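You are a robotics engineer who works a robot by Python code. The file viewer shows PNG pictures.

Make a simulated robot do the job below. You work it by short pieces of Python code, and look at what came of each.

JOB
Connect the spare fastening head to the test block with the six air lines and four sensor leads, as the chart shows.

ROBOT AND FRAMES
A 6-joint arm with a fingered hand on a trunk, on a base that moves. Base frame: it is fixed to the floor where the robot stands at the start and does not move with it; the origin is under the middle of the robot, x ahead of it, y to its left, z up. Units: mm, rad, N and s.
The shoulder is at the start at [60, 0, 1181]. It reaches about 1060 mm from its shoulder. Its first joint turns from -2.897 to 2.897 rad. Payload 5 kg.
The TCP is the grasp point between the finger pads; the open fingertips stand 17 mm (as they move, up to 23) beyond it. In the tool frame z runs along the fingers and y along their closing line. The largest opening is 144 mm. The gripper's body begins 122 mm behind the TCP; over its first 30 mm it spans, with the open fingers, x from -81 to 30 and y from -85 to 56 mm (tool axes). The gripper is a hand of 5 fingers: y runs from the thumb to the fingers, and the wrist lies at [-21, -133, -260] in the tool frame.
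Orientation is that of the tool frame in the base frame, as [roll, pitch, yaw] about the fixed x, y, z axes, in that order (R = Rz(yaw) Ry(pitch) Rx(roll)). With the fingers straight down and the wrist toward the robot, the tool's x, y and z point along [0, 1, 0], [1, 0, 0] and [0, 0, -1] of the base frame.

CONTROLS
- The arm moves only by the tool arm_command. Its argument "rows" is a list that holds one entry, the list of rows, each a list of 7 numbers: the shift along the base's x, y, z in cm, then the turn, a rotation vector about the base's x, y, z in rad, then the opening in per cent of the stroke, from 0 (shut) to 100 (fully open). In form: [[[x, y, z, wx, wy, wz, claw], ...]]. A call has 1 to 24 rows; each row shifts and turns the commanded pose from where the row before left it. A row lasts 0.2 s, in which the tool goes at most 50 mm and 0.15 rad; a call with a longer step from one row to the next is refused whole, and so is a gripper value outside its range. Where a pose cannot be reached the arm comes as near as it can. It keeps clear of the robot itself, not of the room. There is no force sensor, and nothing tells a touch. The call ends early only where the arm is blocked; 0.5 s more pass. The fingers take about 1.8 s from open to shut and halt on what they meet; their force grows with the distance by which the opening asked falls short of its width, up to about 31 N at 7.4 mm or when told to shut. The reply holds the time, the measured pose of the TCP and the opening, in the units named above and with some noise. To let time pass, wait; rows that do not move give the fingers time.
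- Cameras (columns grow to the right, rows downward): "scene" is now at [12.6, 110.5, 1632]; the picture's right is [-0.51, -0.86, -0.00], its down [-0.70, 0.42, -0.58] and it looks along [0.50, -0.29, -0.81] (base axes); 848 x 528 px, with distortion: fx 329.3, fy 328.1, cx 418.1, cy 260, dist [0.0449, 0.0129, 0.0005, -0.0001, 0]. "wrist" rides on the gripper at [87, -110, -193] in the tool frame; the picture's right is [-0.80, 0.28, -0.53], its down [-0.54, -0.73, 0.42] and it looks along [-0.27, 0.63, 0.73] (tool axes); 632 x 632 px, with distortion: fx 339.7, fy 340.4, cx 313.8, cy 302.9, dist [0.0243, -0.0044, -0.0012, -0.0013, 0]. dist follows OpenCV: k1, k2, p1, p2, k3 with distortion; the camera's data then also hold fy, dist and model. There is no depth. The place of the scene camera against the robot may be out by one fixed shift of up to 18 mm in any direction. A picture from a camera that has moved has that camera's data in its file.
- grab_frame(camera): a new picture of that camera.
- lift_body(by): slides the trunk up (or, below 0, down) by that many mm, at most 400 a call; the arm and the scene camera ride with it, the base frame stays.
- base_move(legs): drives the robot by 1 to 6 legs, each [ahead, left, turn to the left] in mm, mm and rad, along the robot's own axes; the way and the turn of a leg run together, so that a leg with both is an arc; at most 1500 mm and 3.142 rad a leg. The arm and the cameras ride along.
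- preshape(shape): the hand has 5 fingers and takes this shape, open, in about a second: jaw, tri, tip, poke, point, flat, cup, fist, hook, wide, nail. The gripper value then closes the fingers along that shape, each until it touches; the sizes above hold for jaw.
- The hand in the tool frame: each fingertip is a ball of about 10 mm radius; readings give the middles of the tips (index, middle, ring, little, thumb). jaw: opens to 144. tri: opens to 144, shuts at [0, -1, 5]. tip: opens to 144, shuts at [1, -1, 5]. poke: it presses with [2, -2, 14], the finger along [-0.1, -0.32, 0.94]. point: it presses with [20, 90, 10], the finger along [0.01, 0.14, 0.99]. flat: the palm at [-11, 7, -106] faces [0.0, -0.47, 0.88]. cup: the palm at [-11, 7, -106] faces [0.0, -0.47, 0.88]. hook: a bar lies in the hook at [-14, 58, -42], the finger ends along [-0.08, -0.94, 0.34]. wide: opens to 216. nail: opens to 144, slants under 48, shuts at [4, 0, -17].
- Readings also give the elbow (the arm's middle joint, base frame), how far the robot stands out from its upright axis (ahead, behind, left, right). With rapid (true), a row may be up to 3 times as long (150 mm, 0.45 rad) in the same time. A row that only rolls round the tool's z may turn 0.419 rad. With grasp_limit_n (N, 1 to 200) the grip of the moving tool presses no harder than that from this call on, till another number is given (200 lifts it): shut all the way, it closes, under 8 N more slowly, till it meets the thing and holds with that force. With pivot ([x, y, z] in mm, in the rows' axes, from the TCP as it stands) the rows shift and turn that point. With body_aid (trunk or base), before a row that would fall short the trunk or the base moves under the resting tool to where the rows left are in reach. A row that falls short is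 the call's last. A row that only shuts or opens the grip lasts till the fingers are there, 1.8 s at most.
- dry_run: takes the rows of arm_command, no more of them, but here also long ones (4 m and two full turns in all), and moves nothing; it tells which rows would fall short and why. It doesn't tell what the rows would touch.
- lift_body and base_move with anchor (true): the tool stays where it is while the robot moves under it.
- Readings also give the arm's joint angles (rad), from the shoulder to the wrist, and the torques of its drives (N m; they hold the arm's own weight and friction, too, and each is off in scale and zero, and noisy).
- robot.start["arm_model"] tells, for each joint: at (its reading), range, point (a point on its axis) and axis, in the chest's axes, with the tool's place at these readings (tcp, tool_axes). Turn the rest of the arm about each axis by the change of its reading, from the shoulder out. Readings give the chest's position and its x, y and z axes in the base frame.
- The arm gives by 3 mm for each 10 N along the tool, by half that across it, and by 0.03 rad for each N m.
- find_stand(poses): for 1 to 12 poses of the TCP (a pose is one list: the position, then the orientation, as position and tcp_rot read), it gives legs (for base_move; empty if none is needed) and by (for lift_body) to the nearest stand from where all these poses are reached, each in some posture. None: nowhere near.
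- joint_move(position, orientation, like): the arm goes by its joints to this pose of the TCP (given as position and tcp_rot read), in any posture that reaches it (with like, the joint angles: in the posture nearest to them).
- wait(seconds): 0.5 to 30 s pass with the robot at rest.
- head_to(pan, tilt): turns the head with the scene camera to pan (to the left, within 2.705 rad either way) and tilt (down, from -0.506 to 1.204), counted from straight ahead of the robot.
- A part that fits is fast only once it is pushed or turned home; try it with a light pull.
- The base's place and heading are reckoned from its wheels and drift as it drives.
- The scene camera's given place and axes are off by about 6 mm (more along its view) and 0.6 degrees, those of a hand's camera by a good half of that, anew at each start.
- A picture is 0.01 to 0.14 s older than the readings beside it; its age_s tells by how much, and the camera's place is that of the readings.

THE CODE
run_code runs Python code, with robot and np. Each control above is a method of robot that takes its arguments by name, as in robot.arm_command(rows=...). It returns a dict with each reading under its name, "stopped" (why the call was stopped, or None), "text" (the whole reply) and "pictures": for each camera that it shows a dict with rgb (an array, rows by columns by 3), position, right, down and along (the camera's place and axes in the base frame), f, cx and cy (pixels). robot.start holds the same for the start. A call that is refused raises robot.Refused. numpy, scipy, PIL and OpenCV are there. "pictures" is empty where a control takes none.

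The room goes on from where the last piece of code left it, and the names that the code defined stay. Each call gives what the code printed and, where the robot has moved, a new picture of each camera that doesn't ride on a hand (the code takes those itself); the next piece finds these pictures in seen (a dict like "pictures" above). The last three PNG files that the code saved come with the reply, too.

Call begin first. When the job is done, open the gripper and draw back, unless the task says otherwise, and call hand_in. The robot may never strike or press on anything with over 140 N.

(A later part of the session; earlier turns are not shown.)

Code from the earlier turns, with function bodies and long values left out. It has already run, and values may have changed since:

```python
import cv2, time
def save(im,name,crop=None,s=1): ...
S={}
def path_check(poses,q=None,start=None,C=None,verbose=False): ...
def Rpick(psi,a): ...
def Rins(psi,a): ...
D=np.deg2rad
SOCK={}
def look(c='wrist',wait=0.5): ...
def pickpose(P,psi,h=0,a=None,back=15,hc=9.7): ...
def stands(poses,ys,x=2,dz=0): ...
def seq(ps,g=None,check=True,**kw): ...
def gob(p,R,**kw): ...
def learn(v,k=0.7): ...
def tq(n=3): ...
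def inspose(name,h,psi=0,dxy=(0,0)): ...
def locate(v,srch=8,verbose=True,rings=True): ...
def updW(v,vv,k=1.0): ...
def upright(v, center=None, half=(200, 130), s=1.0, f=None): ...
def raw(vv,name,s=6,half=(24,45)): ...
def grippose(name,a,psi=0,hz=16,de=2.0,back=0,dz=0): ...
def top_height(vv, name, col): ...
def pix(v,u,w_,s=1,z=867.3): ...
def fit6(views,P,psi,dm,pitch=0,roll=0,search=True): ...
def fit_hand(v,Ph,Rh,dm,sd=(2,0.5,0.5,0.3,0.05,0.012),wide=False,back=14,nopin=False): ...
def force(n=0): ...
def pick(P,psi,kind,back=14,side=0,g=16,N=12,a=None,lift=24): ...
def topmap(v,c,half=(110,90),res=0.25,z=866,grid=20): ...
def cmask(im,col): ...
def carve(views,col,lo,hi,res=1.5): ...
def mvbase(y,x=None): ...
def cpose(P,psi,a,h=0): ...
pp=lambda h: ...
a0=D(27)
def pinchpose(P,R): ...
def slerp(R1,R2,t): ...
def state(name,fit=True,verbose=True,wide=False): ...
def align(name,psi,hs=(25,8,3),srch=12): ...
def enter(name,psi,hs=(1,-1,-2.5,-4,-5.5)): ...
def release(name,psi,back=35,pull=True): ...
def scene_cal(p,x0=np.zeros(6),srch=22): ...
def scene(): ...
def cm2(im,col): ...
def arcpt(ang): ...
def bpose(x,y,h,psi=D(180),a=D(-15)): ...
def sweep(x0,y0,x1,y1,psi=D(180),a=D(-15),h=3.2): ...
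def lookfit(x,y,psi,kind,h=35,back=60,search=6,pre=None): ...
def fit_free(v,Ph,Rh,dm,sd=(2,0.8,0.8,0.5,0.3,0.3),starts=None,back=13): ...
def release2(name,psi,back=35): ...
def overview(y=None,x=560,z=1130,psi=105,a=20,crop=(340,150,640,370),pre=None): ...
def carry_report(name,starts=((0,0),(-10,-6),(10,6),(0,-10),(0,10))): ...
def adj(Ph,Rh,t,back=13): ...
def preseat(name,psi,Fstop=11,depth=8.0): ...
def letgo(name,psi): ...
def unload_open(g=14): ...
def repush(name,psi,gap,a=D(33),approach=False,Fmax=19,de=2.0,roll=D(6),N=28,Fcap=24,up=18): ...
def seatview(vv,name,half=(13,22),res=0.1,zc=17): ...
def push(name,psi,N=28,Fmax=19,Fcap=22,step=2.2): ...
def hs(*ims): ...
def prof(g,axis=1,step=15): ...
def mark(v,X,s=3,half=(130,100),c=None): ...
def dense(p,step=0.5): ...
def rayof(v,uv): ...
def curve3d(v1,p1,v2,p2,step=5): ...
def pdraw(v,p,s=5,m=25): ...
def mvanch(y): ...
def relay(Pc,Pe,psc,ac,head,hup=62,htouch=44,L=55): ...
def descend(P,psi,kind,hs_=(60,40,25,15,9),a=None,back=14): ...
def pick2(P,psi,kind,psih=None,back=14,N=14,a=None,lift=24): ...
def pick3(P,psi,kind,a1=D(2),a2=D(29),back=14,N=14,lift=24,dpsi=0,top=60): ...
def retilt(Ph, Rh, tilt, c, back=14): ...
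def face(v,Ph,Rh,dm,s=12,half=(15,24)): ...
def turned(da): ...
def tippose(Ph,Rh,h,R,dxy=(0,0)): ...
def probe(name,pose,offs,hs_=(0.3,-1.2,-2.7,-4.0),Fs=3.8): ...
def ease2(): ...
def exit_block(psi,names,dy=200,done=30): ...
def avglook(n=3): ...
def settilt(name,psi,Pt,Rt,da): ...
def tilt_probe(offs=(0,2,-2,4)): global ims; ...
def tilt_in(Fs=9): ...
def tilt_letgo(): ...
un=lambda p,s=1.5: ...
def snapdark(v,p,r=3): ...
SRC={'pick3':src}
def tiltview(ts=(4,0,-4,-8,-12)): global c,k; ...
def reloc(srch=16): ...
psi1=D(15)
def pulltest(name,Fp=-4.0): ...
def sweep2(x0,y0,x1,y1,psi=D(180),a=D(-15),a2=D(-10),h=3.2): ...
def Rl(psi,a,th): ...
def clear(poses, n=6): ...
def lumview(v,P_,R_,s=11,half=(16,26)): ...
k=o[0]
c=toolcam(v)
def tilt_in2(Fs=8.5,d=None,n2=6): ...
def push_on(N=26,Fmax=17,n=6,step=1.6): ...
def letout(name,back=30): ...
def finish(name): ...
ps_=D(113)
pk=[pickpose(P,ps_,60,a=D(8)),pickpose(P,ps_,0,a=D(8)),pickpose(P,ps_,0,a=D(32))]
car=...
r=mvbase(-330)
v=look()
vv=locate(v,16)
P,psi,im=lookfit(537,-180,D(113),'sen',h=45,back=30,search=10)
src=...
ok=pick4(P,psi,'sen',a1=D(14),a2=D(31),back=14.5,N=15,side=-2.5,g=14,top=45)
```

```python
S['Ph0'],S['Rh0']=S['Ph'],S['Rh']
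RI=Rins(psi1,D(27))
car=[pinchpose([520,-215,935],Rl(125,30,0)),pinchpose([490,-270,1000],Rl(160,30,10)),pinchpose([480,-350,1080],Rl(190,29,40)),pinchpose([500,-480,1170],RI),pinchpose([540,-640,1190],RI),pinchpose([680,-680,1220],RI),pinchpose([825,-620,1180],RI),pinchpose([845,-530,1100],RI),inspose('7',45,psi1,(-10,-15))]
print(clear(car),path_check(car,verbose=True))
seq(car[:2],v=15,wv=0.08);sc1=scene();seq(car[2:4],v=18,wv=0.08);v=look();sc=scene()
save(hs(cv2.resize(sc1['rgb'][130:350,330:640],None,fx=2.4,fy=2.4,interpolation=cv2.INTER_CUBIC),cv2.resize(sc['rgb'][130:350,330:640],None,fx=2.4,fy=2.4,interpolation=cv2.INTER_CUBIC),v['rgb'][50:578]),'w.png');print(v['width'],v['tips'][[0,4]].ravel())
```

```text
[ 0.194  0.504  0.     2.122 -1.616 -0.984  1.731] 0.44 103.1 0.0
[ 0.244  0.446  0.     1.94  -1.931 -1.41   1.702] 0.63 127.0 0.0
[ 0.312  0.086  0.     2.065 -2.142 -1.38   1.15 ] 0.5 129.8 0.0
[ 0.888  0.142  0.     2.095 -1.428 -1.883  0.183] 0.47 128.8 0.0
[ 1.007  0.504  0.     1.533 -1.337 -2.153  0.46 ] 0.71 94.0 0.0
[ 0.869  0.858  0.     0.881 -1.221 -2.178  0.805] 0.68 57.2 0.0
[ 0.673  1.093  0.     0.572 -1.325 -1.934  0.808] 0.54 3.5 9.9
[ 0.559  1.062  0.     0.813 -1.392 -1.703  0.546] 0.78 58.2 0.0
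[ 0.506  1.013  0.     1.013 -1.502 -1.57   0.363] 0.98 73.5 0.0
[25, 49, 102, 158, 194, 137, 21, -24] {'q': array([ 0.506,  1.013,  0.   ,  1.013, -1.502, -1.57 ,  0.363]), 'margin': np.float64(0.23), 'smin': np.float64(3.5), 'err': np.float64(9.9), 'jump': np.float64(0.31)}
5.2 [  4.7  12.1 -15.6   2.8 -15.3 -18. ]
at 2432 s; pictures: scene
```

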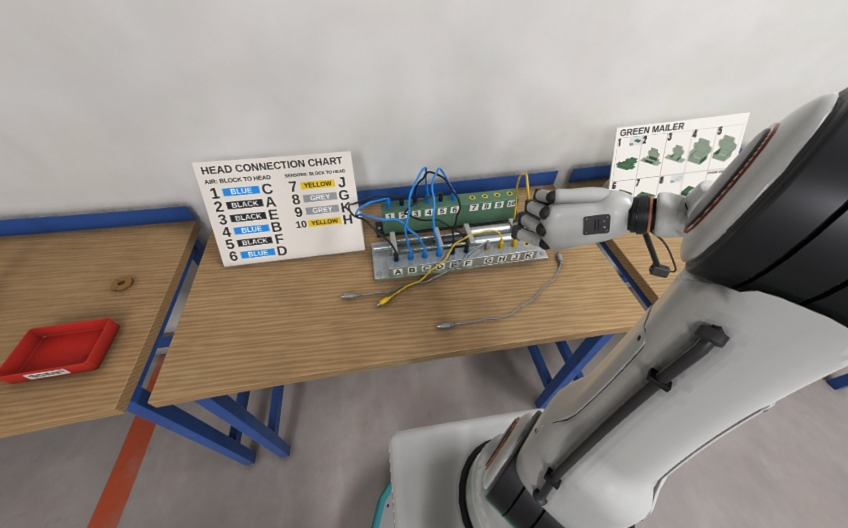

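```python
def scrop(sc,box=(330,130,640,350),H=528):
    f=H/(box[3]-box[1]);return cv2.resize(sc['rgb'][box[1]:box[3],box[0]:box[2]],None,fx=f,fy=f,interpolation=cv2.INTER_CUBIC)
o=carry_report('7');save(hs(scrop(sc),upright(v,s=1.0,half=(330,264))[0]),'w.png')
car2=[pinchpose([540,-620,1180],RI),pinchpose([670,-660,1200],RI),pinchpose([780,-600,1170],RI),pinchpose([830,-530,1100],RI),inspose('7',45,psi1,(-10,-15))]
print(path_check(car2,verbose=True))
```

```text
5.2 [  4.7  12.1 -15.6   2.8 -15.3 -18. ]
(0, 0) [  1.2   0.7  -0.5  19.8 -10.3   0.8] 167.2
(-10, -6) [  1.2   0.6  -0.6  20.4 -10.7   1.1] 167.2
(10, 6) [  1.2   0.6  -0.6  20.3 -10.7   1.2] 167.2
(0, -10) [  1.    0.9  -0.7 -17.3  -4.3  -2.2] 161.2
(0, 10) [  1.2   0.6  -0.6  19.6 -10.1   0.8] 167.2
[ 0.985  0.467  0.     1.612 -1.365 -2.095  0.398] 0.77 100.0 0.0
[ 0.859  0.779  0.     1.061 -1.281 -2.099  0.669] 0.76 70.4 0.0
[ 0.688  0.949  0.     0.842 -1.337 -1.903  0.675] 0.81 58.5 0.0
[ 0.568  1.005  0.     0.914 -1.393 -1.694  0.498] 0.88 66.2 0.0
[ 0.503  1.012  0.     1.011 -1.504 -1.568  0.366] 0.98 73.4 0.0
{'q': array([ 0.503,  1.012,  0.   ,  1.011, -1.504, -1.568,  0.366]), 'margin': np.float64(0.56), 'smin': np.float64(58.5), 'err': np.float64(0.0), 'jump': np.float64(0.14)}
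at 2433 s; pictures: scene, a.png, w.png
```

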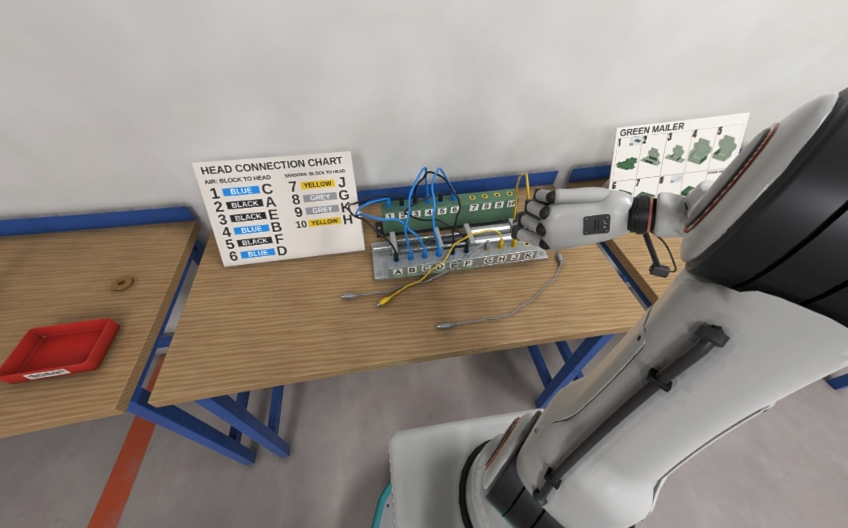

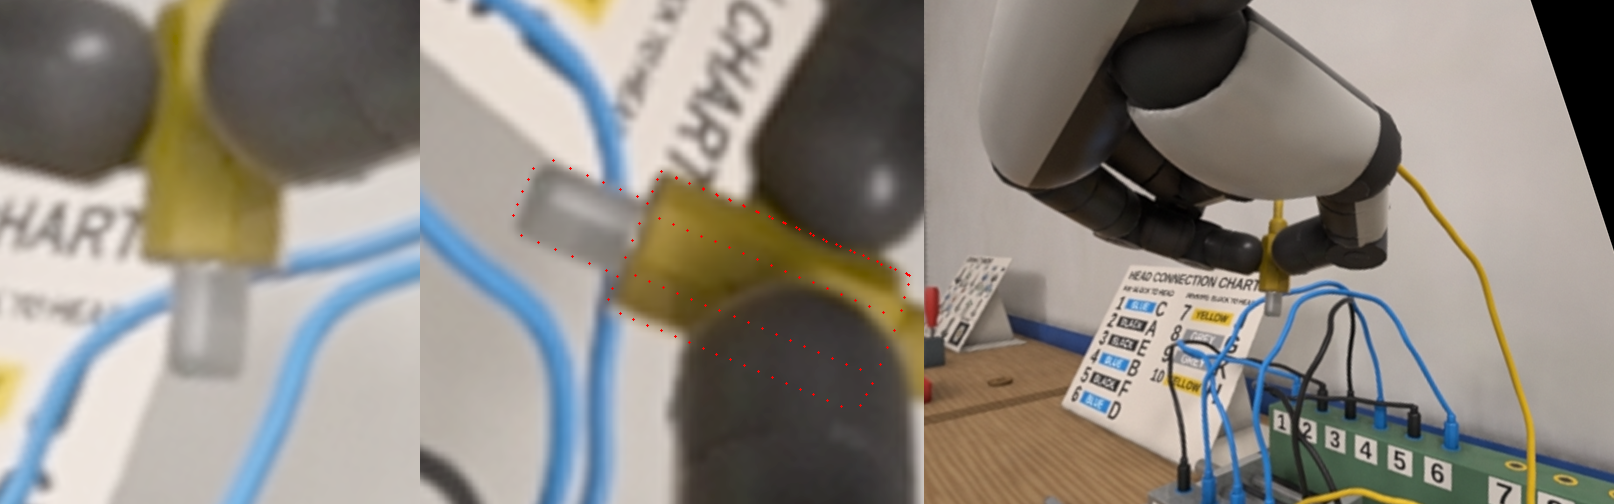

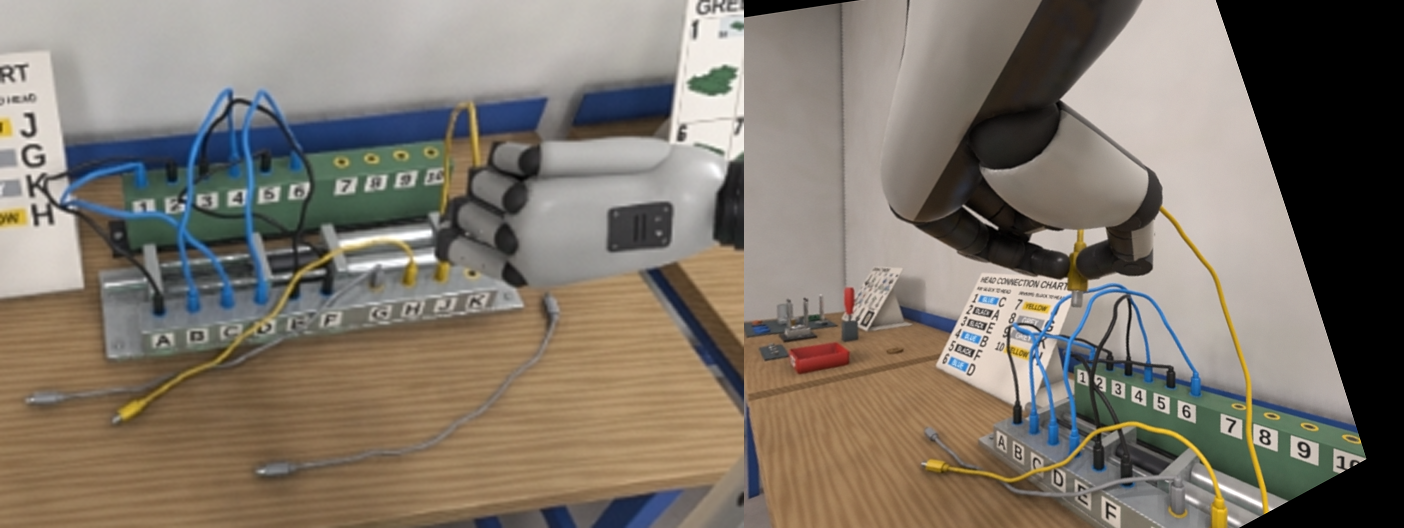

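```python
o.sort(key=lambda a:-a[0]);S['Ph'],S['Rh']=o[0][2],o[0][3];print(S['Ph'],S['Rh'][:,0])
seq(car2[:2],v=18,wv=0.08);sc1=scene();v1=look();seq(car2[2:4],v=15,wv=0.08);v=look();sc=scene()
save(hs(scrop(sc1,H=400),scrop(sc,H=400),upright(v,s=0.8,half=(330,250))[0]),'w.png');print(v['width'],v['tips'][[0,4]].ravel())
```

```text
[18.558 -1.411 -5.566] [0.938 0.027 0.345]
5.5 [  4.7  12.1 -15.6   2.8 -15.3 -18. ]
at 2444 s; pictures: scene, w.png
```

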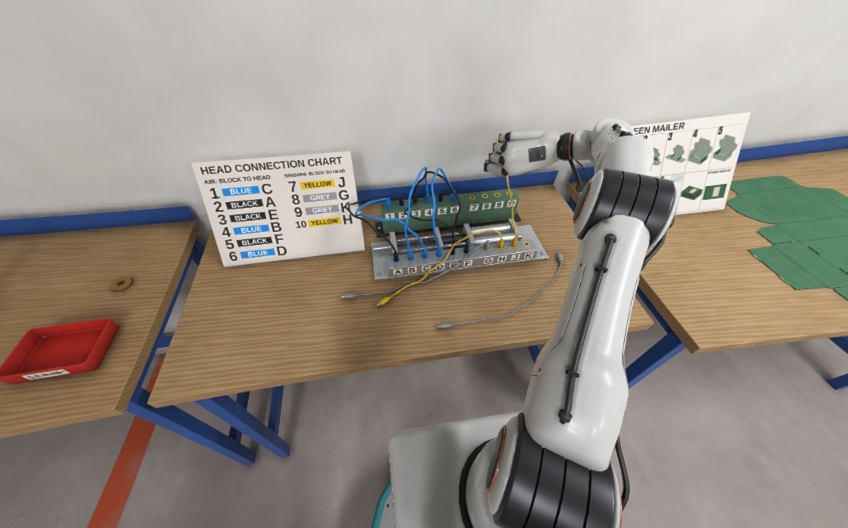

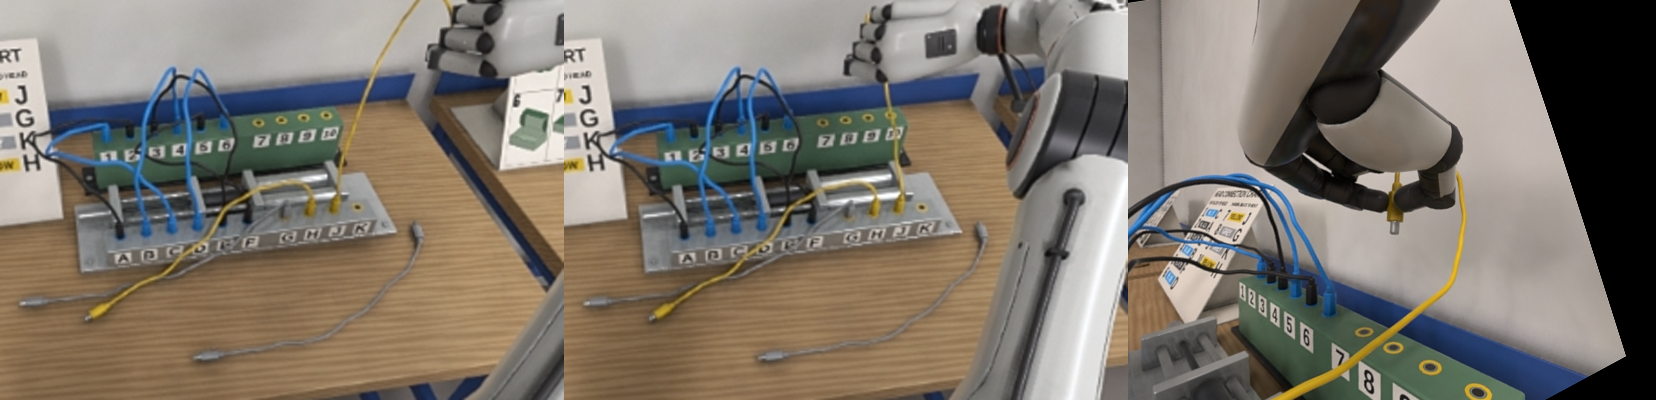

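```python
big=cv2.resize(sc['rgb'][110:260,450:600],None,fx=5,fy=5,interpolation=cv2.INTER_CUBIC)
save(hs(big,v['rgb']),'w.png');print(v['position'],sc['position'])
```

```text
[ 664.188 -692.546 1104.346] [  20.231 -172.622 1642.195]
at 2444 s; pictures: w.png
```

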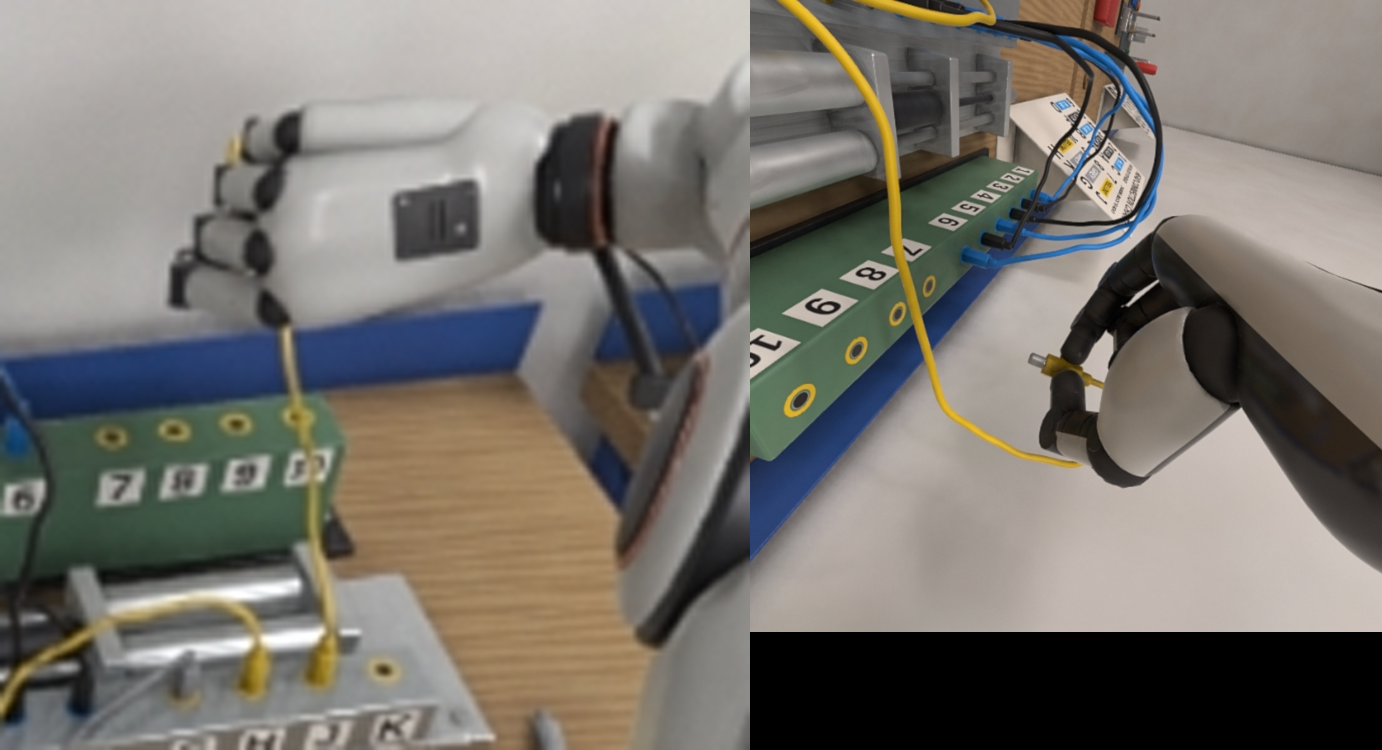

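```python
pw=np.array([(785,0),(830,42),(870,95),(890,145),(896,220),(915,310),(945,410),(1000,445),(1030,458),(1078,465)],float)-[750,0]
psc=np.array([(325,650),(330,600),(318,550),(312,470),(298,400),(285,328),(262,240),(240,150)],float)/5+[450,110]
print(curve3d(v,pw,sc,psc,step=2).round(0))
```

```text
[[ 669. -561.  969.    0.]
 [ 669. -560.  969.    0.]
 [ 670. -560.  969.    1.]
 ...
 [ 903. -551. 1120.    0.]
 [ 902. -551. 1122.    1.]
 [ 902. -551. 1123.    2.]]
at 2444 s; pictures: none, as the robot has not moved
```

```python
cc=curve3d(v,pw,sc,psc,step=2);print(cc[::len(cc)//22].round(0))
```

```text
[[ 669. -561.  969.    0.]
 [ 673. -559.  974.    0.]
 [ 677. -558.  979.    1.]
 [ 682. -557.  984.    0.]
 [ 687. -556.  988.    0.]
 [ 693. -556.  994.    0.]
 [ 701. -557.  998.    0.]
 [ 709. -558. 1002.    0.]
 [ 719. -561. 1003.    1.]
 [ 729. -563. 1005.    0.]
 [ 740. -566. 1006.    1.]
 [ 751. -567. 1009.    0.]
 [ 764. -569. 1011.    0.]
 [ 777. -571. 1014.    0.]
 [ 791. -572. 1018.    0.]
 [ 806. -574. 1023.    1.]
 [ 822. -575. 1027.    1.]
 [ 839. -578. 1033.    1.]
 [ 854. -576. 1042.    1.]
 [ 868. -572. 1055.    0.]
 [ 881. -569. 1070.    0.]
 [ 892. -563. 1086.    0.]
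 [ 899. -557. 1104.    0.]
 [ 902. -551. 1123.    2.]]
at 2444 s; pictures: none, as the robot has not moved
```

```python
seq([inspose('7',70,psi1,(-5,-20))],v=10);v1=look()
seq([inspose('7',35,psi1,(-5,-4))],v=8);v=tiltview(ts=(5,0,-4,-8));sc=scene()
save(hs(upright(v1,s=1.2,half=(240,200))[0],upright(v,s=1.2,half=(240,200))[0],scrop(sc,(400,120,620,280),480)),'w.png')
```

```text
5.9 [  5.2  12.3 -16.5   4.  -16.2 -18. ]
(0, 0) [-0.1 -0.2 -0.4 -1.3  1.1 -1.2] 179.8
(-6, 2) [-0.  -0.2 -0.3  2.3 -1.4  1.2] 180.6
(-12, 4) [-0.1 -0.2 -0.3  2.3 -1.4  1.2] 180.6
(6, -2) [-0.1 -0.3 -0.4 -1.3  1.1 -1.1] 179.8
fit tilt -1.5
5 [18.  -0.7 -4.3] [0.91  0.067 0.409] 24.2
0 [18.4 -1.3 -5.3] [0.941 0.025 0.338] 19.8
-4 [18.7 -1.8 -6.1] [ 0.96  -0.008  0.28 ] 16.3
-8 [19.  -2.3 -6.9] [ 0.974 -0.042  0.221] 12.8
at 2450 s; pictures: scene, a.png, w.png
```

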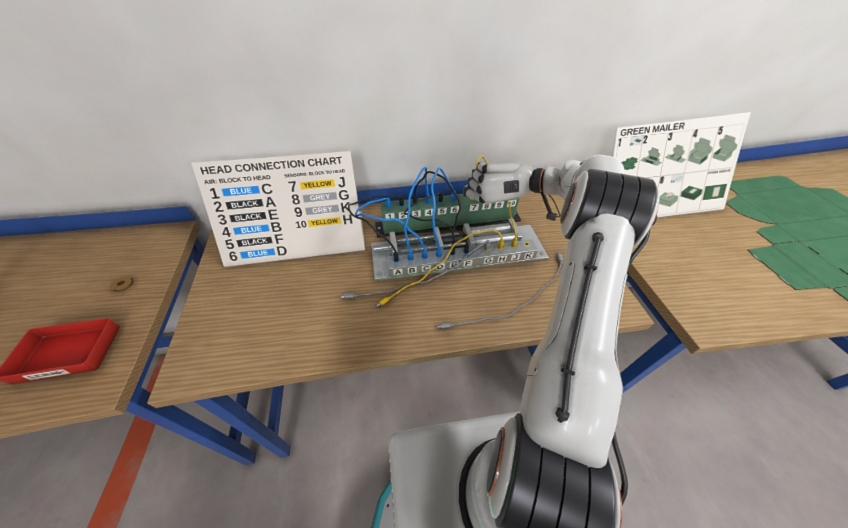

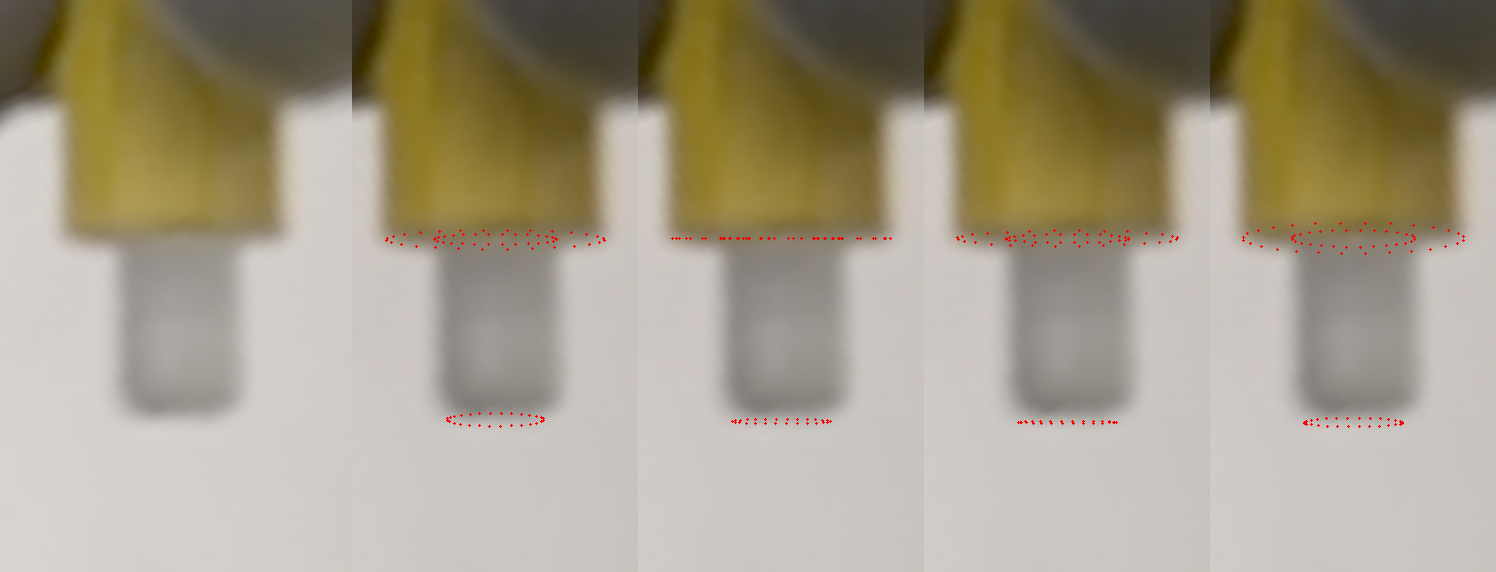

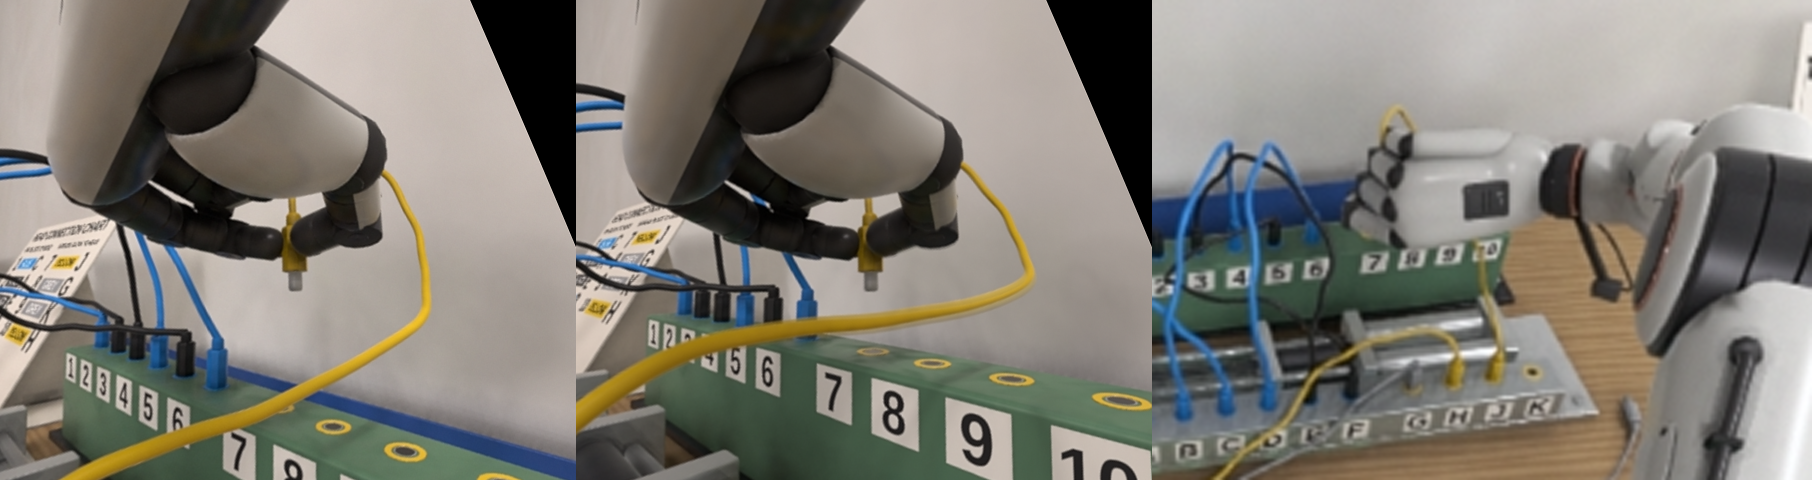

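```python
Pt,Rt=retilt(k[2],k[3],D(-2),c);print(Pt,Rt[:,0])
reloc();print(SOCK['7']);S['t0']=None;settilt('7',psi1,Pt,Rt,D(4));gob(*S['tl']['tp'](0,20),v=8)
s_=state('7',fit=False);i0=upright(s_['v'],s=1.2,half=(240,187))[0]
ims=tilt_probe(offs=(0,2,4,-2));save(hs(i0,*ims,upright(look(),s=1.2,half=(240,187))[0]),'a.png');print(S['tl']['d'],S['tl']['h'])
```

```text
[18.566 -1.553 -5.726] [0.951 0.008 0.309]
 loc 6 7 8 9 r10 [ 0.058 -0.567  0.104  0.835  0.176  0.799] res 0.05
[ 843.655 -474.388  960.959]
tip [ 0.5 -0.5 20.1] tilt [-3.6 -1. ] F [0. 0. 0.] w 5.9
tip [ 0.7  0.3 13.4] tilt [-3.6 -1. ] F [0. 0. 0.] w 5.9
tip [-1.  -0.3  3.6] tilt [-4.2 -0.9] F [0. 0. 0.] w 5.9
tip [0.5 0.3 2.5] tilt [-3.7 -0.9] F [0. 0. 0.] w 5.9
[ 676.209 -637.085  980.427]
[0. 0.] 0.3 tip [-0.4 -0.4  0.2] tilt [-3.7 -0.9] F [-0.1  0.4  0.1] w 5.9
[0. 0.] -1.2 tip [ 0.1 -0.2 -1.2] tilt [-3.7 -0.9] F [-0.1  1.3  0.5] w 5.9
[0. 0.] -2.7 tip [ 0.2 -0.4 -2.1] tilt [-3.7 -0.9] F [0.3 1.5 1.2] w 5.9
[0. 0.] -4.0 tip [-0.3 -1.3 -3.8] tilt [-3.8 -0.9] F [-0.7  4.1  2.5] w 5.6
[0. 0.] -4.0
at 2463 s; pictures: scene, a.png
```

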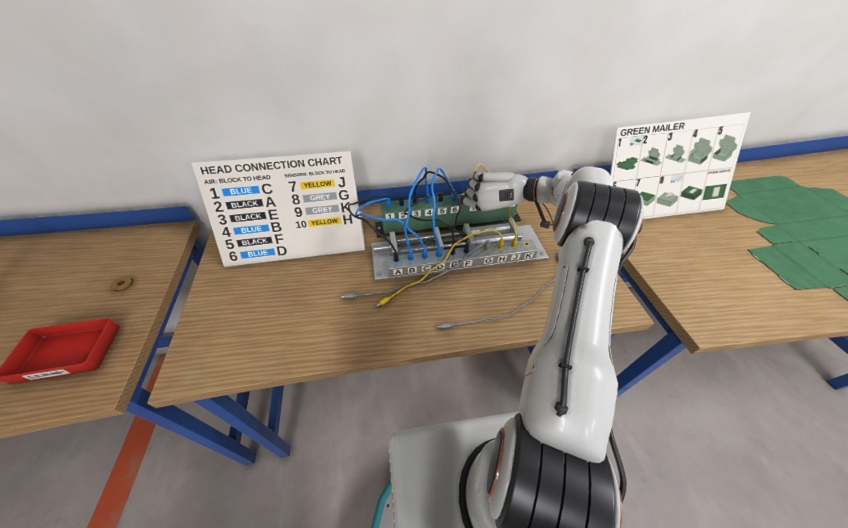

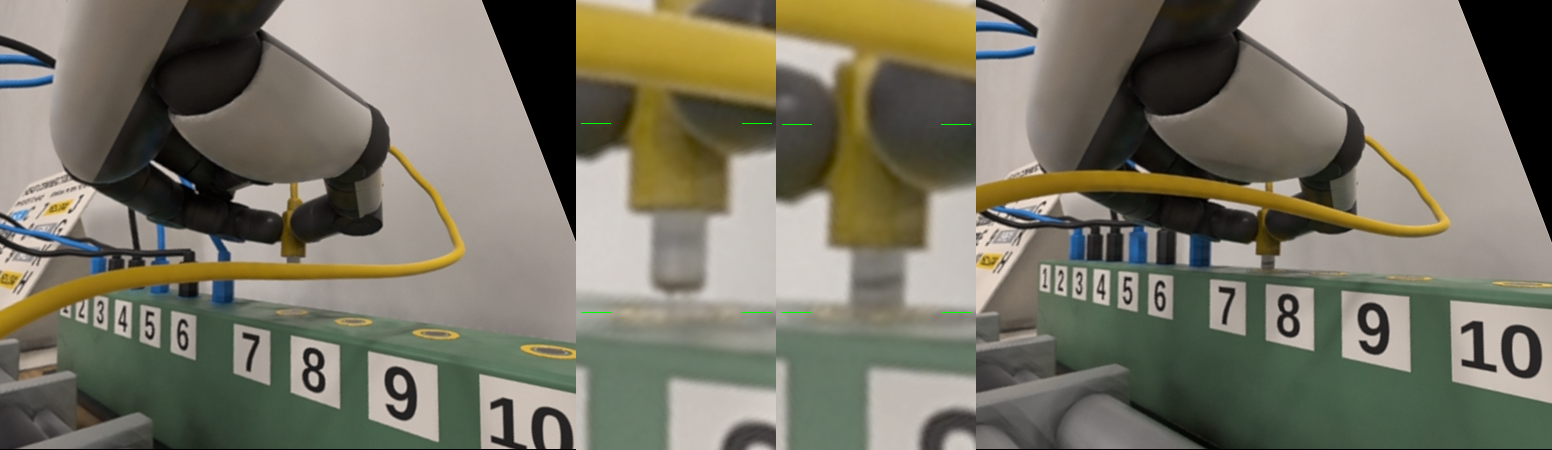

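```python
ims=tilt_in2(d=(0,0.3));save(hs(*ims,upright(look(),s=1.2,half=(240,187))[0]),'a.png')
```

```text
2 -4.5 tip [-0.1 -0.4 -4.2] tilt [-1.8 -0.4] F [0.9 1.5 0.9] w 5.2
4 -5.0 tip [ 0.2 -0.5 -4.6] tilt [0.1 0.1] F [-0.2  1.1  3. ] w 5.3
-6.5 [0.  0.3] tip [ 0.3 -0.5 -5.2] tilt [0.2 0.1] F [0.1 2.  4. ] w 5.3
-8.0 [0.  0.3] tip [ 0.6 -0.2 -5.5] tilt [0.2 0.1] F [-0.   0.7  4.6] w 5.3
-9.5 [0.  0.3] tip [ 0.1 -0.3 -6.7] tilt [0.2 0.1] F [1.1 1.4 4.3] w 5.2
-11.0 [0.  0.3] tip [ 0.5 -0.  -7.1] tilt [0.2 0.1] F [0.2 0.6 5.8] w 5.2
-12.5 [0.  0.3] tip [ 1.   0.2 -8.2] tilt [0.2 0. ] F [-1.2  0.6  8.5] w 5.3
at 2471 s; pictures: scene, a.png
```

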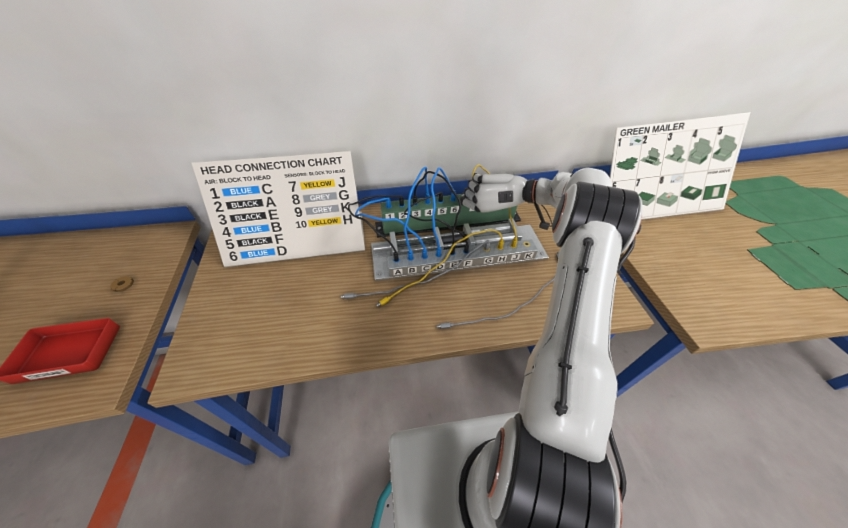

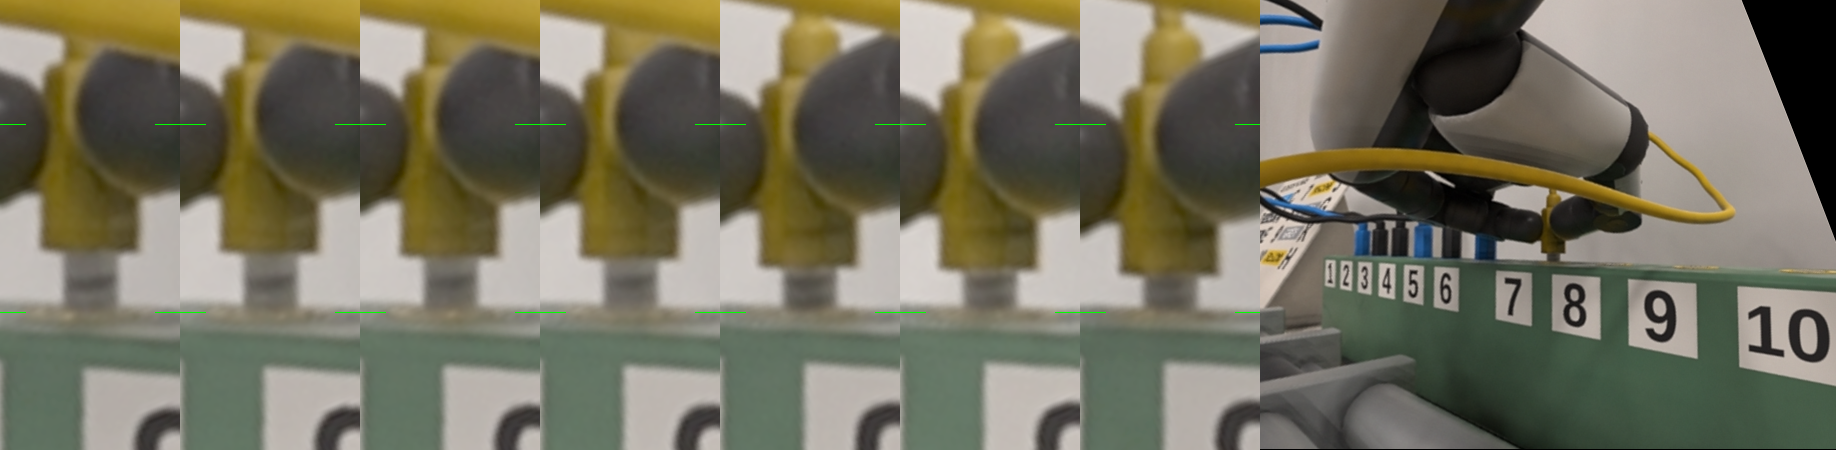

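```python
ims=push_on(N=24,Fmax=17.5,n=9);save(hs(*ims),'a.png')
```

```text
-14.1 tip [ 1.2  0.1 -8.7] tilt [0.2 0. ] F [-1.6  0.4  9.8] w 4.7
-15.7 tip [ 1.  -0.1 -9.6] tilt [0.3 0. ] F [-1.4  1.8 11.8] w 4.7
-17.3 tip [  0.6  -0.4 -12.4] tilt [0.2 0.1] F [-0.1  1.8  8.6] w 4.6
-18.9 tip [  0.8  -0.6 -13.5] tilt [0.2 0.1] F [-1.2  2.6  9.1] w 4.6
-20.5 tip [  0.7  -0.8 -13.7] tilt [0.3 0.1] F [-2.4  3.2 13. ] w 4.6
-22.1 tip [  0.6  -0.9 -14.1] tilt [0.3 0.1] F [-2.7  1.7 14.9] w 4.6
-23.7 tip [  0.6  -1.  -14.1] tilt [0.3 0.1] F [-2.4  3.7 16.9] w 4.6
-25.3 tip [  0.5  -1.  -15.2] tilt [0.4 0.1] F [-2.7  2.2 18.4] w 5.1
at 2479 s; pictures: scene, a.png
```

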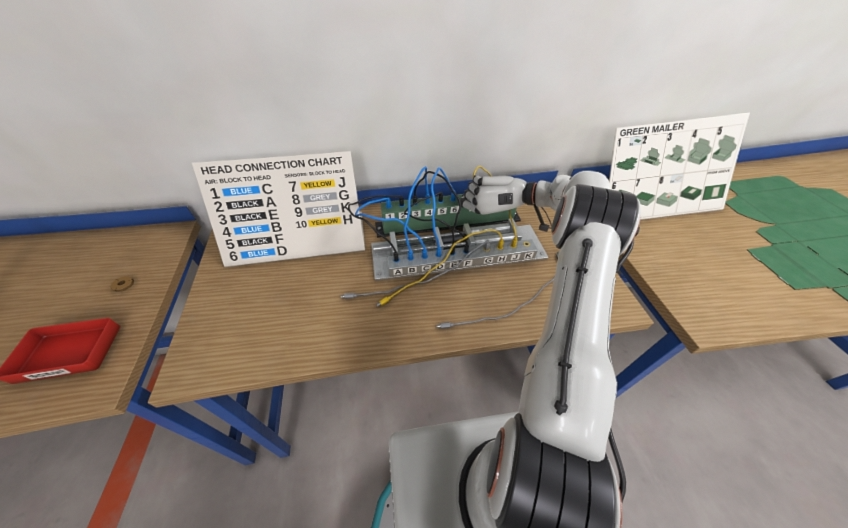

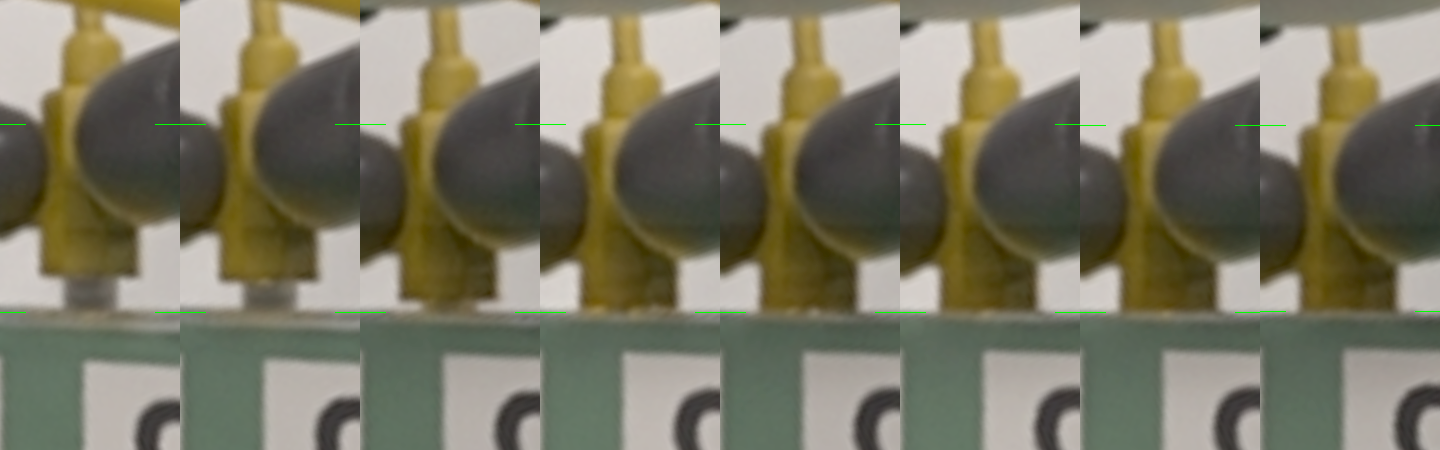

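```python
ims=finish('7');v=look();sc=scene()
save(hs(*ims,upright(v,s=1.0,half=(300,220))[0],scrop(sc,(400,120,620,280),440)),'w.png')
```

```text
pull 5 8.9; pull 8.4 2.3; pull 10.1 2.1; pull 11.8 3.2; pull 13.7 -2.8; pull 14.3 -3.1; pull 14.9 -3.8; now -3.7
at 2493 s; pictures: scene, w.png
```

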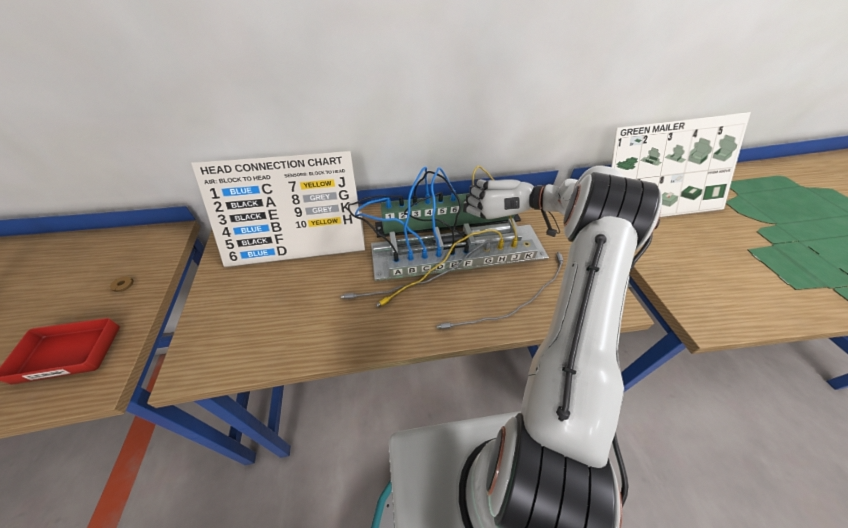

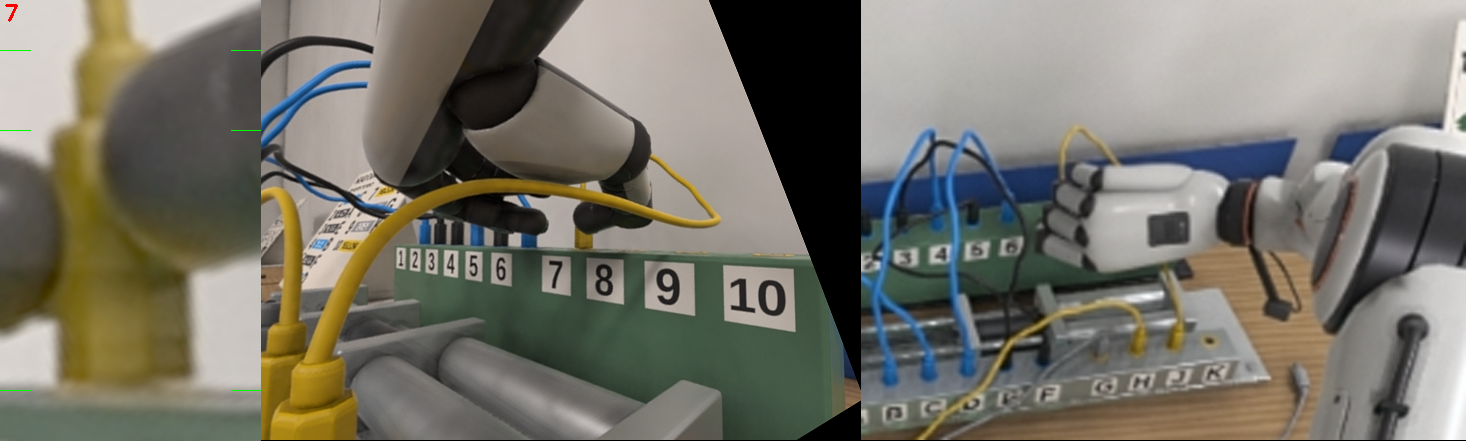

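```python
p0=S['pc'].copy();R0=S['Rc'].copy()
seq([(p0+[-8,-5,30],R0),(p0+[-25,-25,90],R0)],v=10);v1=look();vv=locate(v1,5,False);i0=[seatview(vv,'7')] if vv else []
seq([(p0+[-130,-150,130],R0)],v=20);v=look();sc=scene()
save(hs(*i0,upright(v,(780,-520,990),s=1.3,half=(230,170))[0],scrop(sc,(400,130,620,280),440)),'w.png')
```

```text
at 2501 s; pictures: scene, w.png
```

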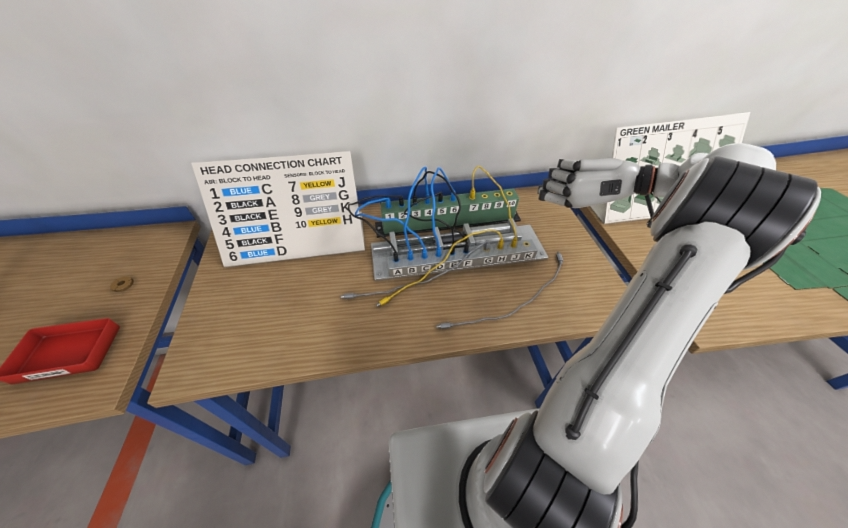

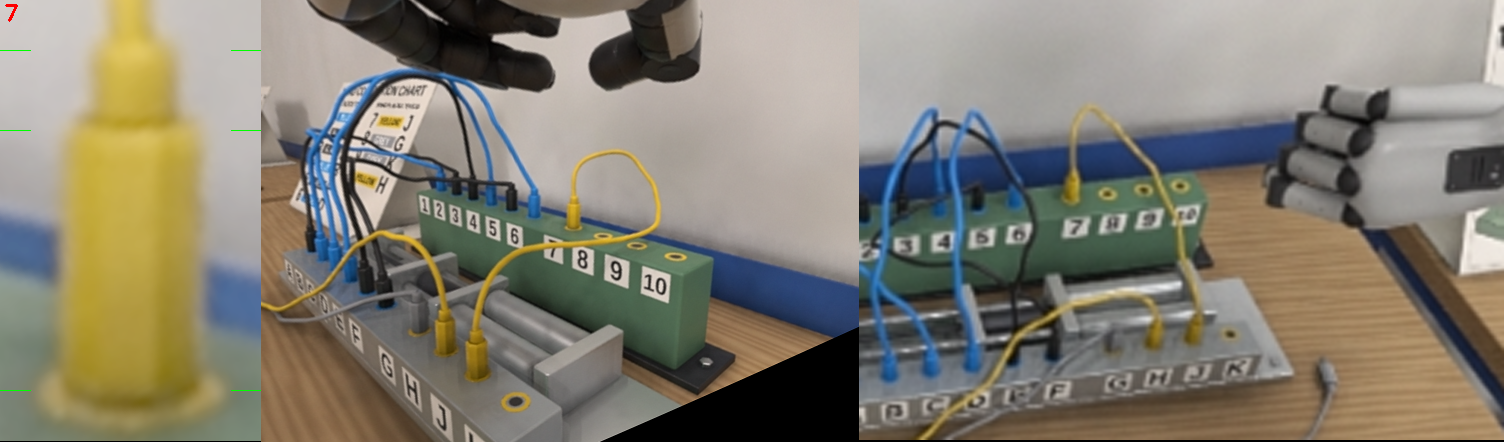

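```python
ps=[pinchpose([520,-600,1120],Rins(psi1,D(27))),pinchpose([470,-420,1070],Rl(195,10,30)),bpose(520,-170,90,D(200),D(-12)),bpose(540,-120,55,D(200),D(-12))]
print(clear(ps),path_check(ps+[bpose(563,-120,3,D(200),D(-12)),bpose(475,-170,3,D(200),D(-12))],verbose=True))
seq(ps,g=2,v=30);v=look();learn(v,1);sc=scene()
save(hs(topmap(v,(560,-170),half=(130,70),res=0.25),v['rgb']),'w.png')
```

```text
[ 0.996  0.476  0.     1.764 -1.443 -1.987  0.193] 0.8 110.5 0.0
[ 0.498  0.093  0.     2.093 -2.108 -1.414  0.806] 0.47 129.4 0.0
[-0.045  0.422  0.     1.999 -1.97  -1.124  0.898] 0.57 114.5 0.0
[-0.143  0.543  0.     1.916 -1.93  -1.036  0.883] 0.65 105.8 0.0
[-0.136  0.694  0.     1.822 -1.905 -1.     0.808] 0.74 100.2 0.0
[-0.05   0.535  0.     2.133 -1.856 -0.948  0.587] 0.43 100.9 0.0
[124, 54, 37] {'q': array([-0.05 ,  0.535,  0.   ,  2.133, -1.856, -0.948,  0.587]), 'margin': np.float64(0.43), 'smin': np.float64(92.5), 'err': np.float64(0.0), 'jump': np.float64(0.13)}
at 2511 s; pictures: scene, w.png
```

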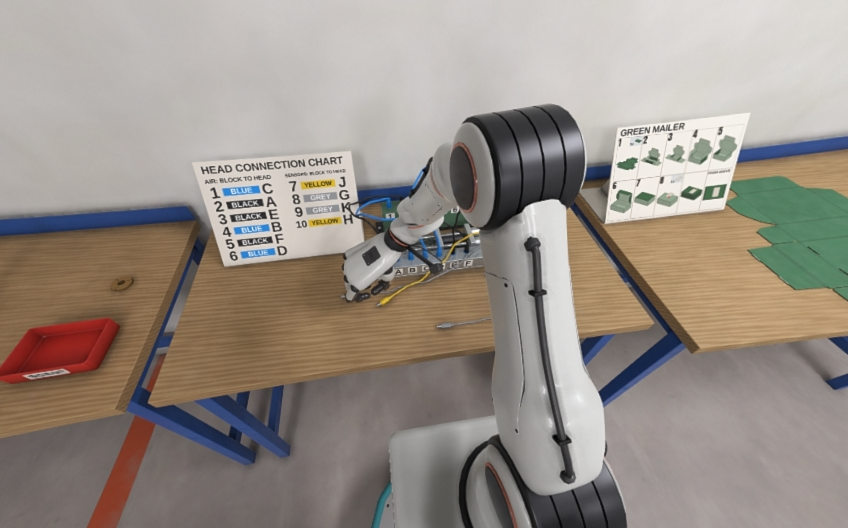

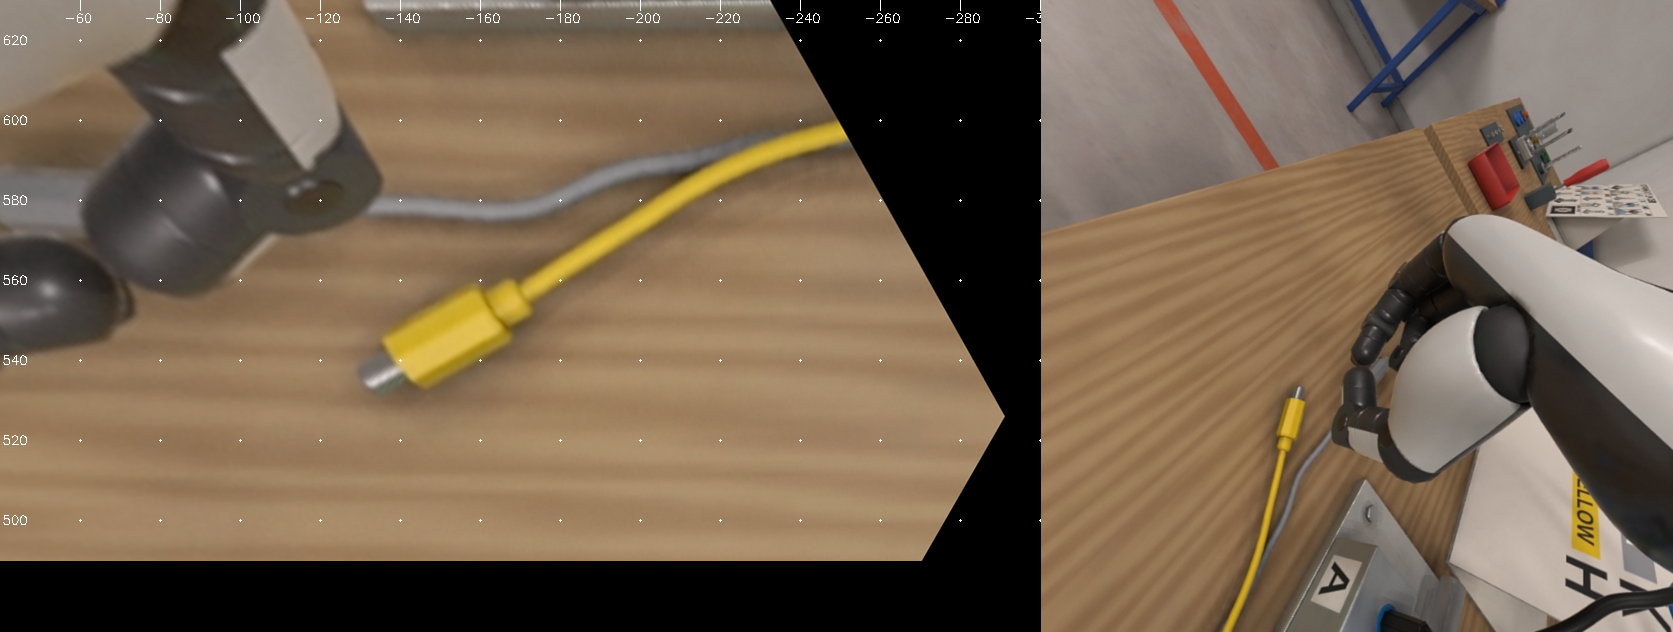

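```python
ok=sweep2(559,-129,482,-180,psi=D(200),a=D(-12),a2=D(-10),h=3.8);print(ok)
seq([bpose(500,-150,75,D(200),D(-10))],v=15);v1=look()
seq([pinchpose([480,-200,1020],Rpick(D(150),D(10))),pinchpose([490,-200,1010],Rpick(D(105),D(22)))],g=16,v=25);v=look();sc=scene()
save(hs(topmap(v1,(520,-190),half=(130,90),res=0.35),v['rgb'][60:574],scrop(sc,(320,150,600,350),514)),'w.png')
```

```text
12 [ 0.4  0.2 -0.4];7 [ 0.7 -0.6  0.5];3.8 [ 0.4  0.2 -0.6];True
at 2533 s; pictures: scene
```

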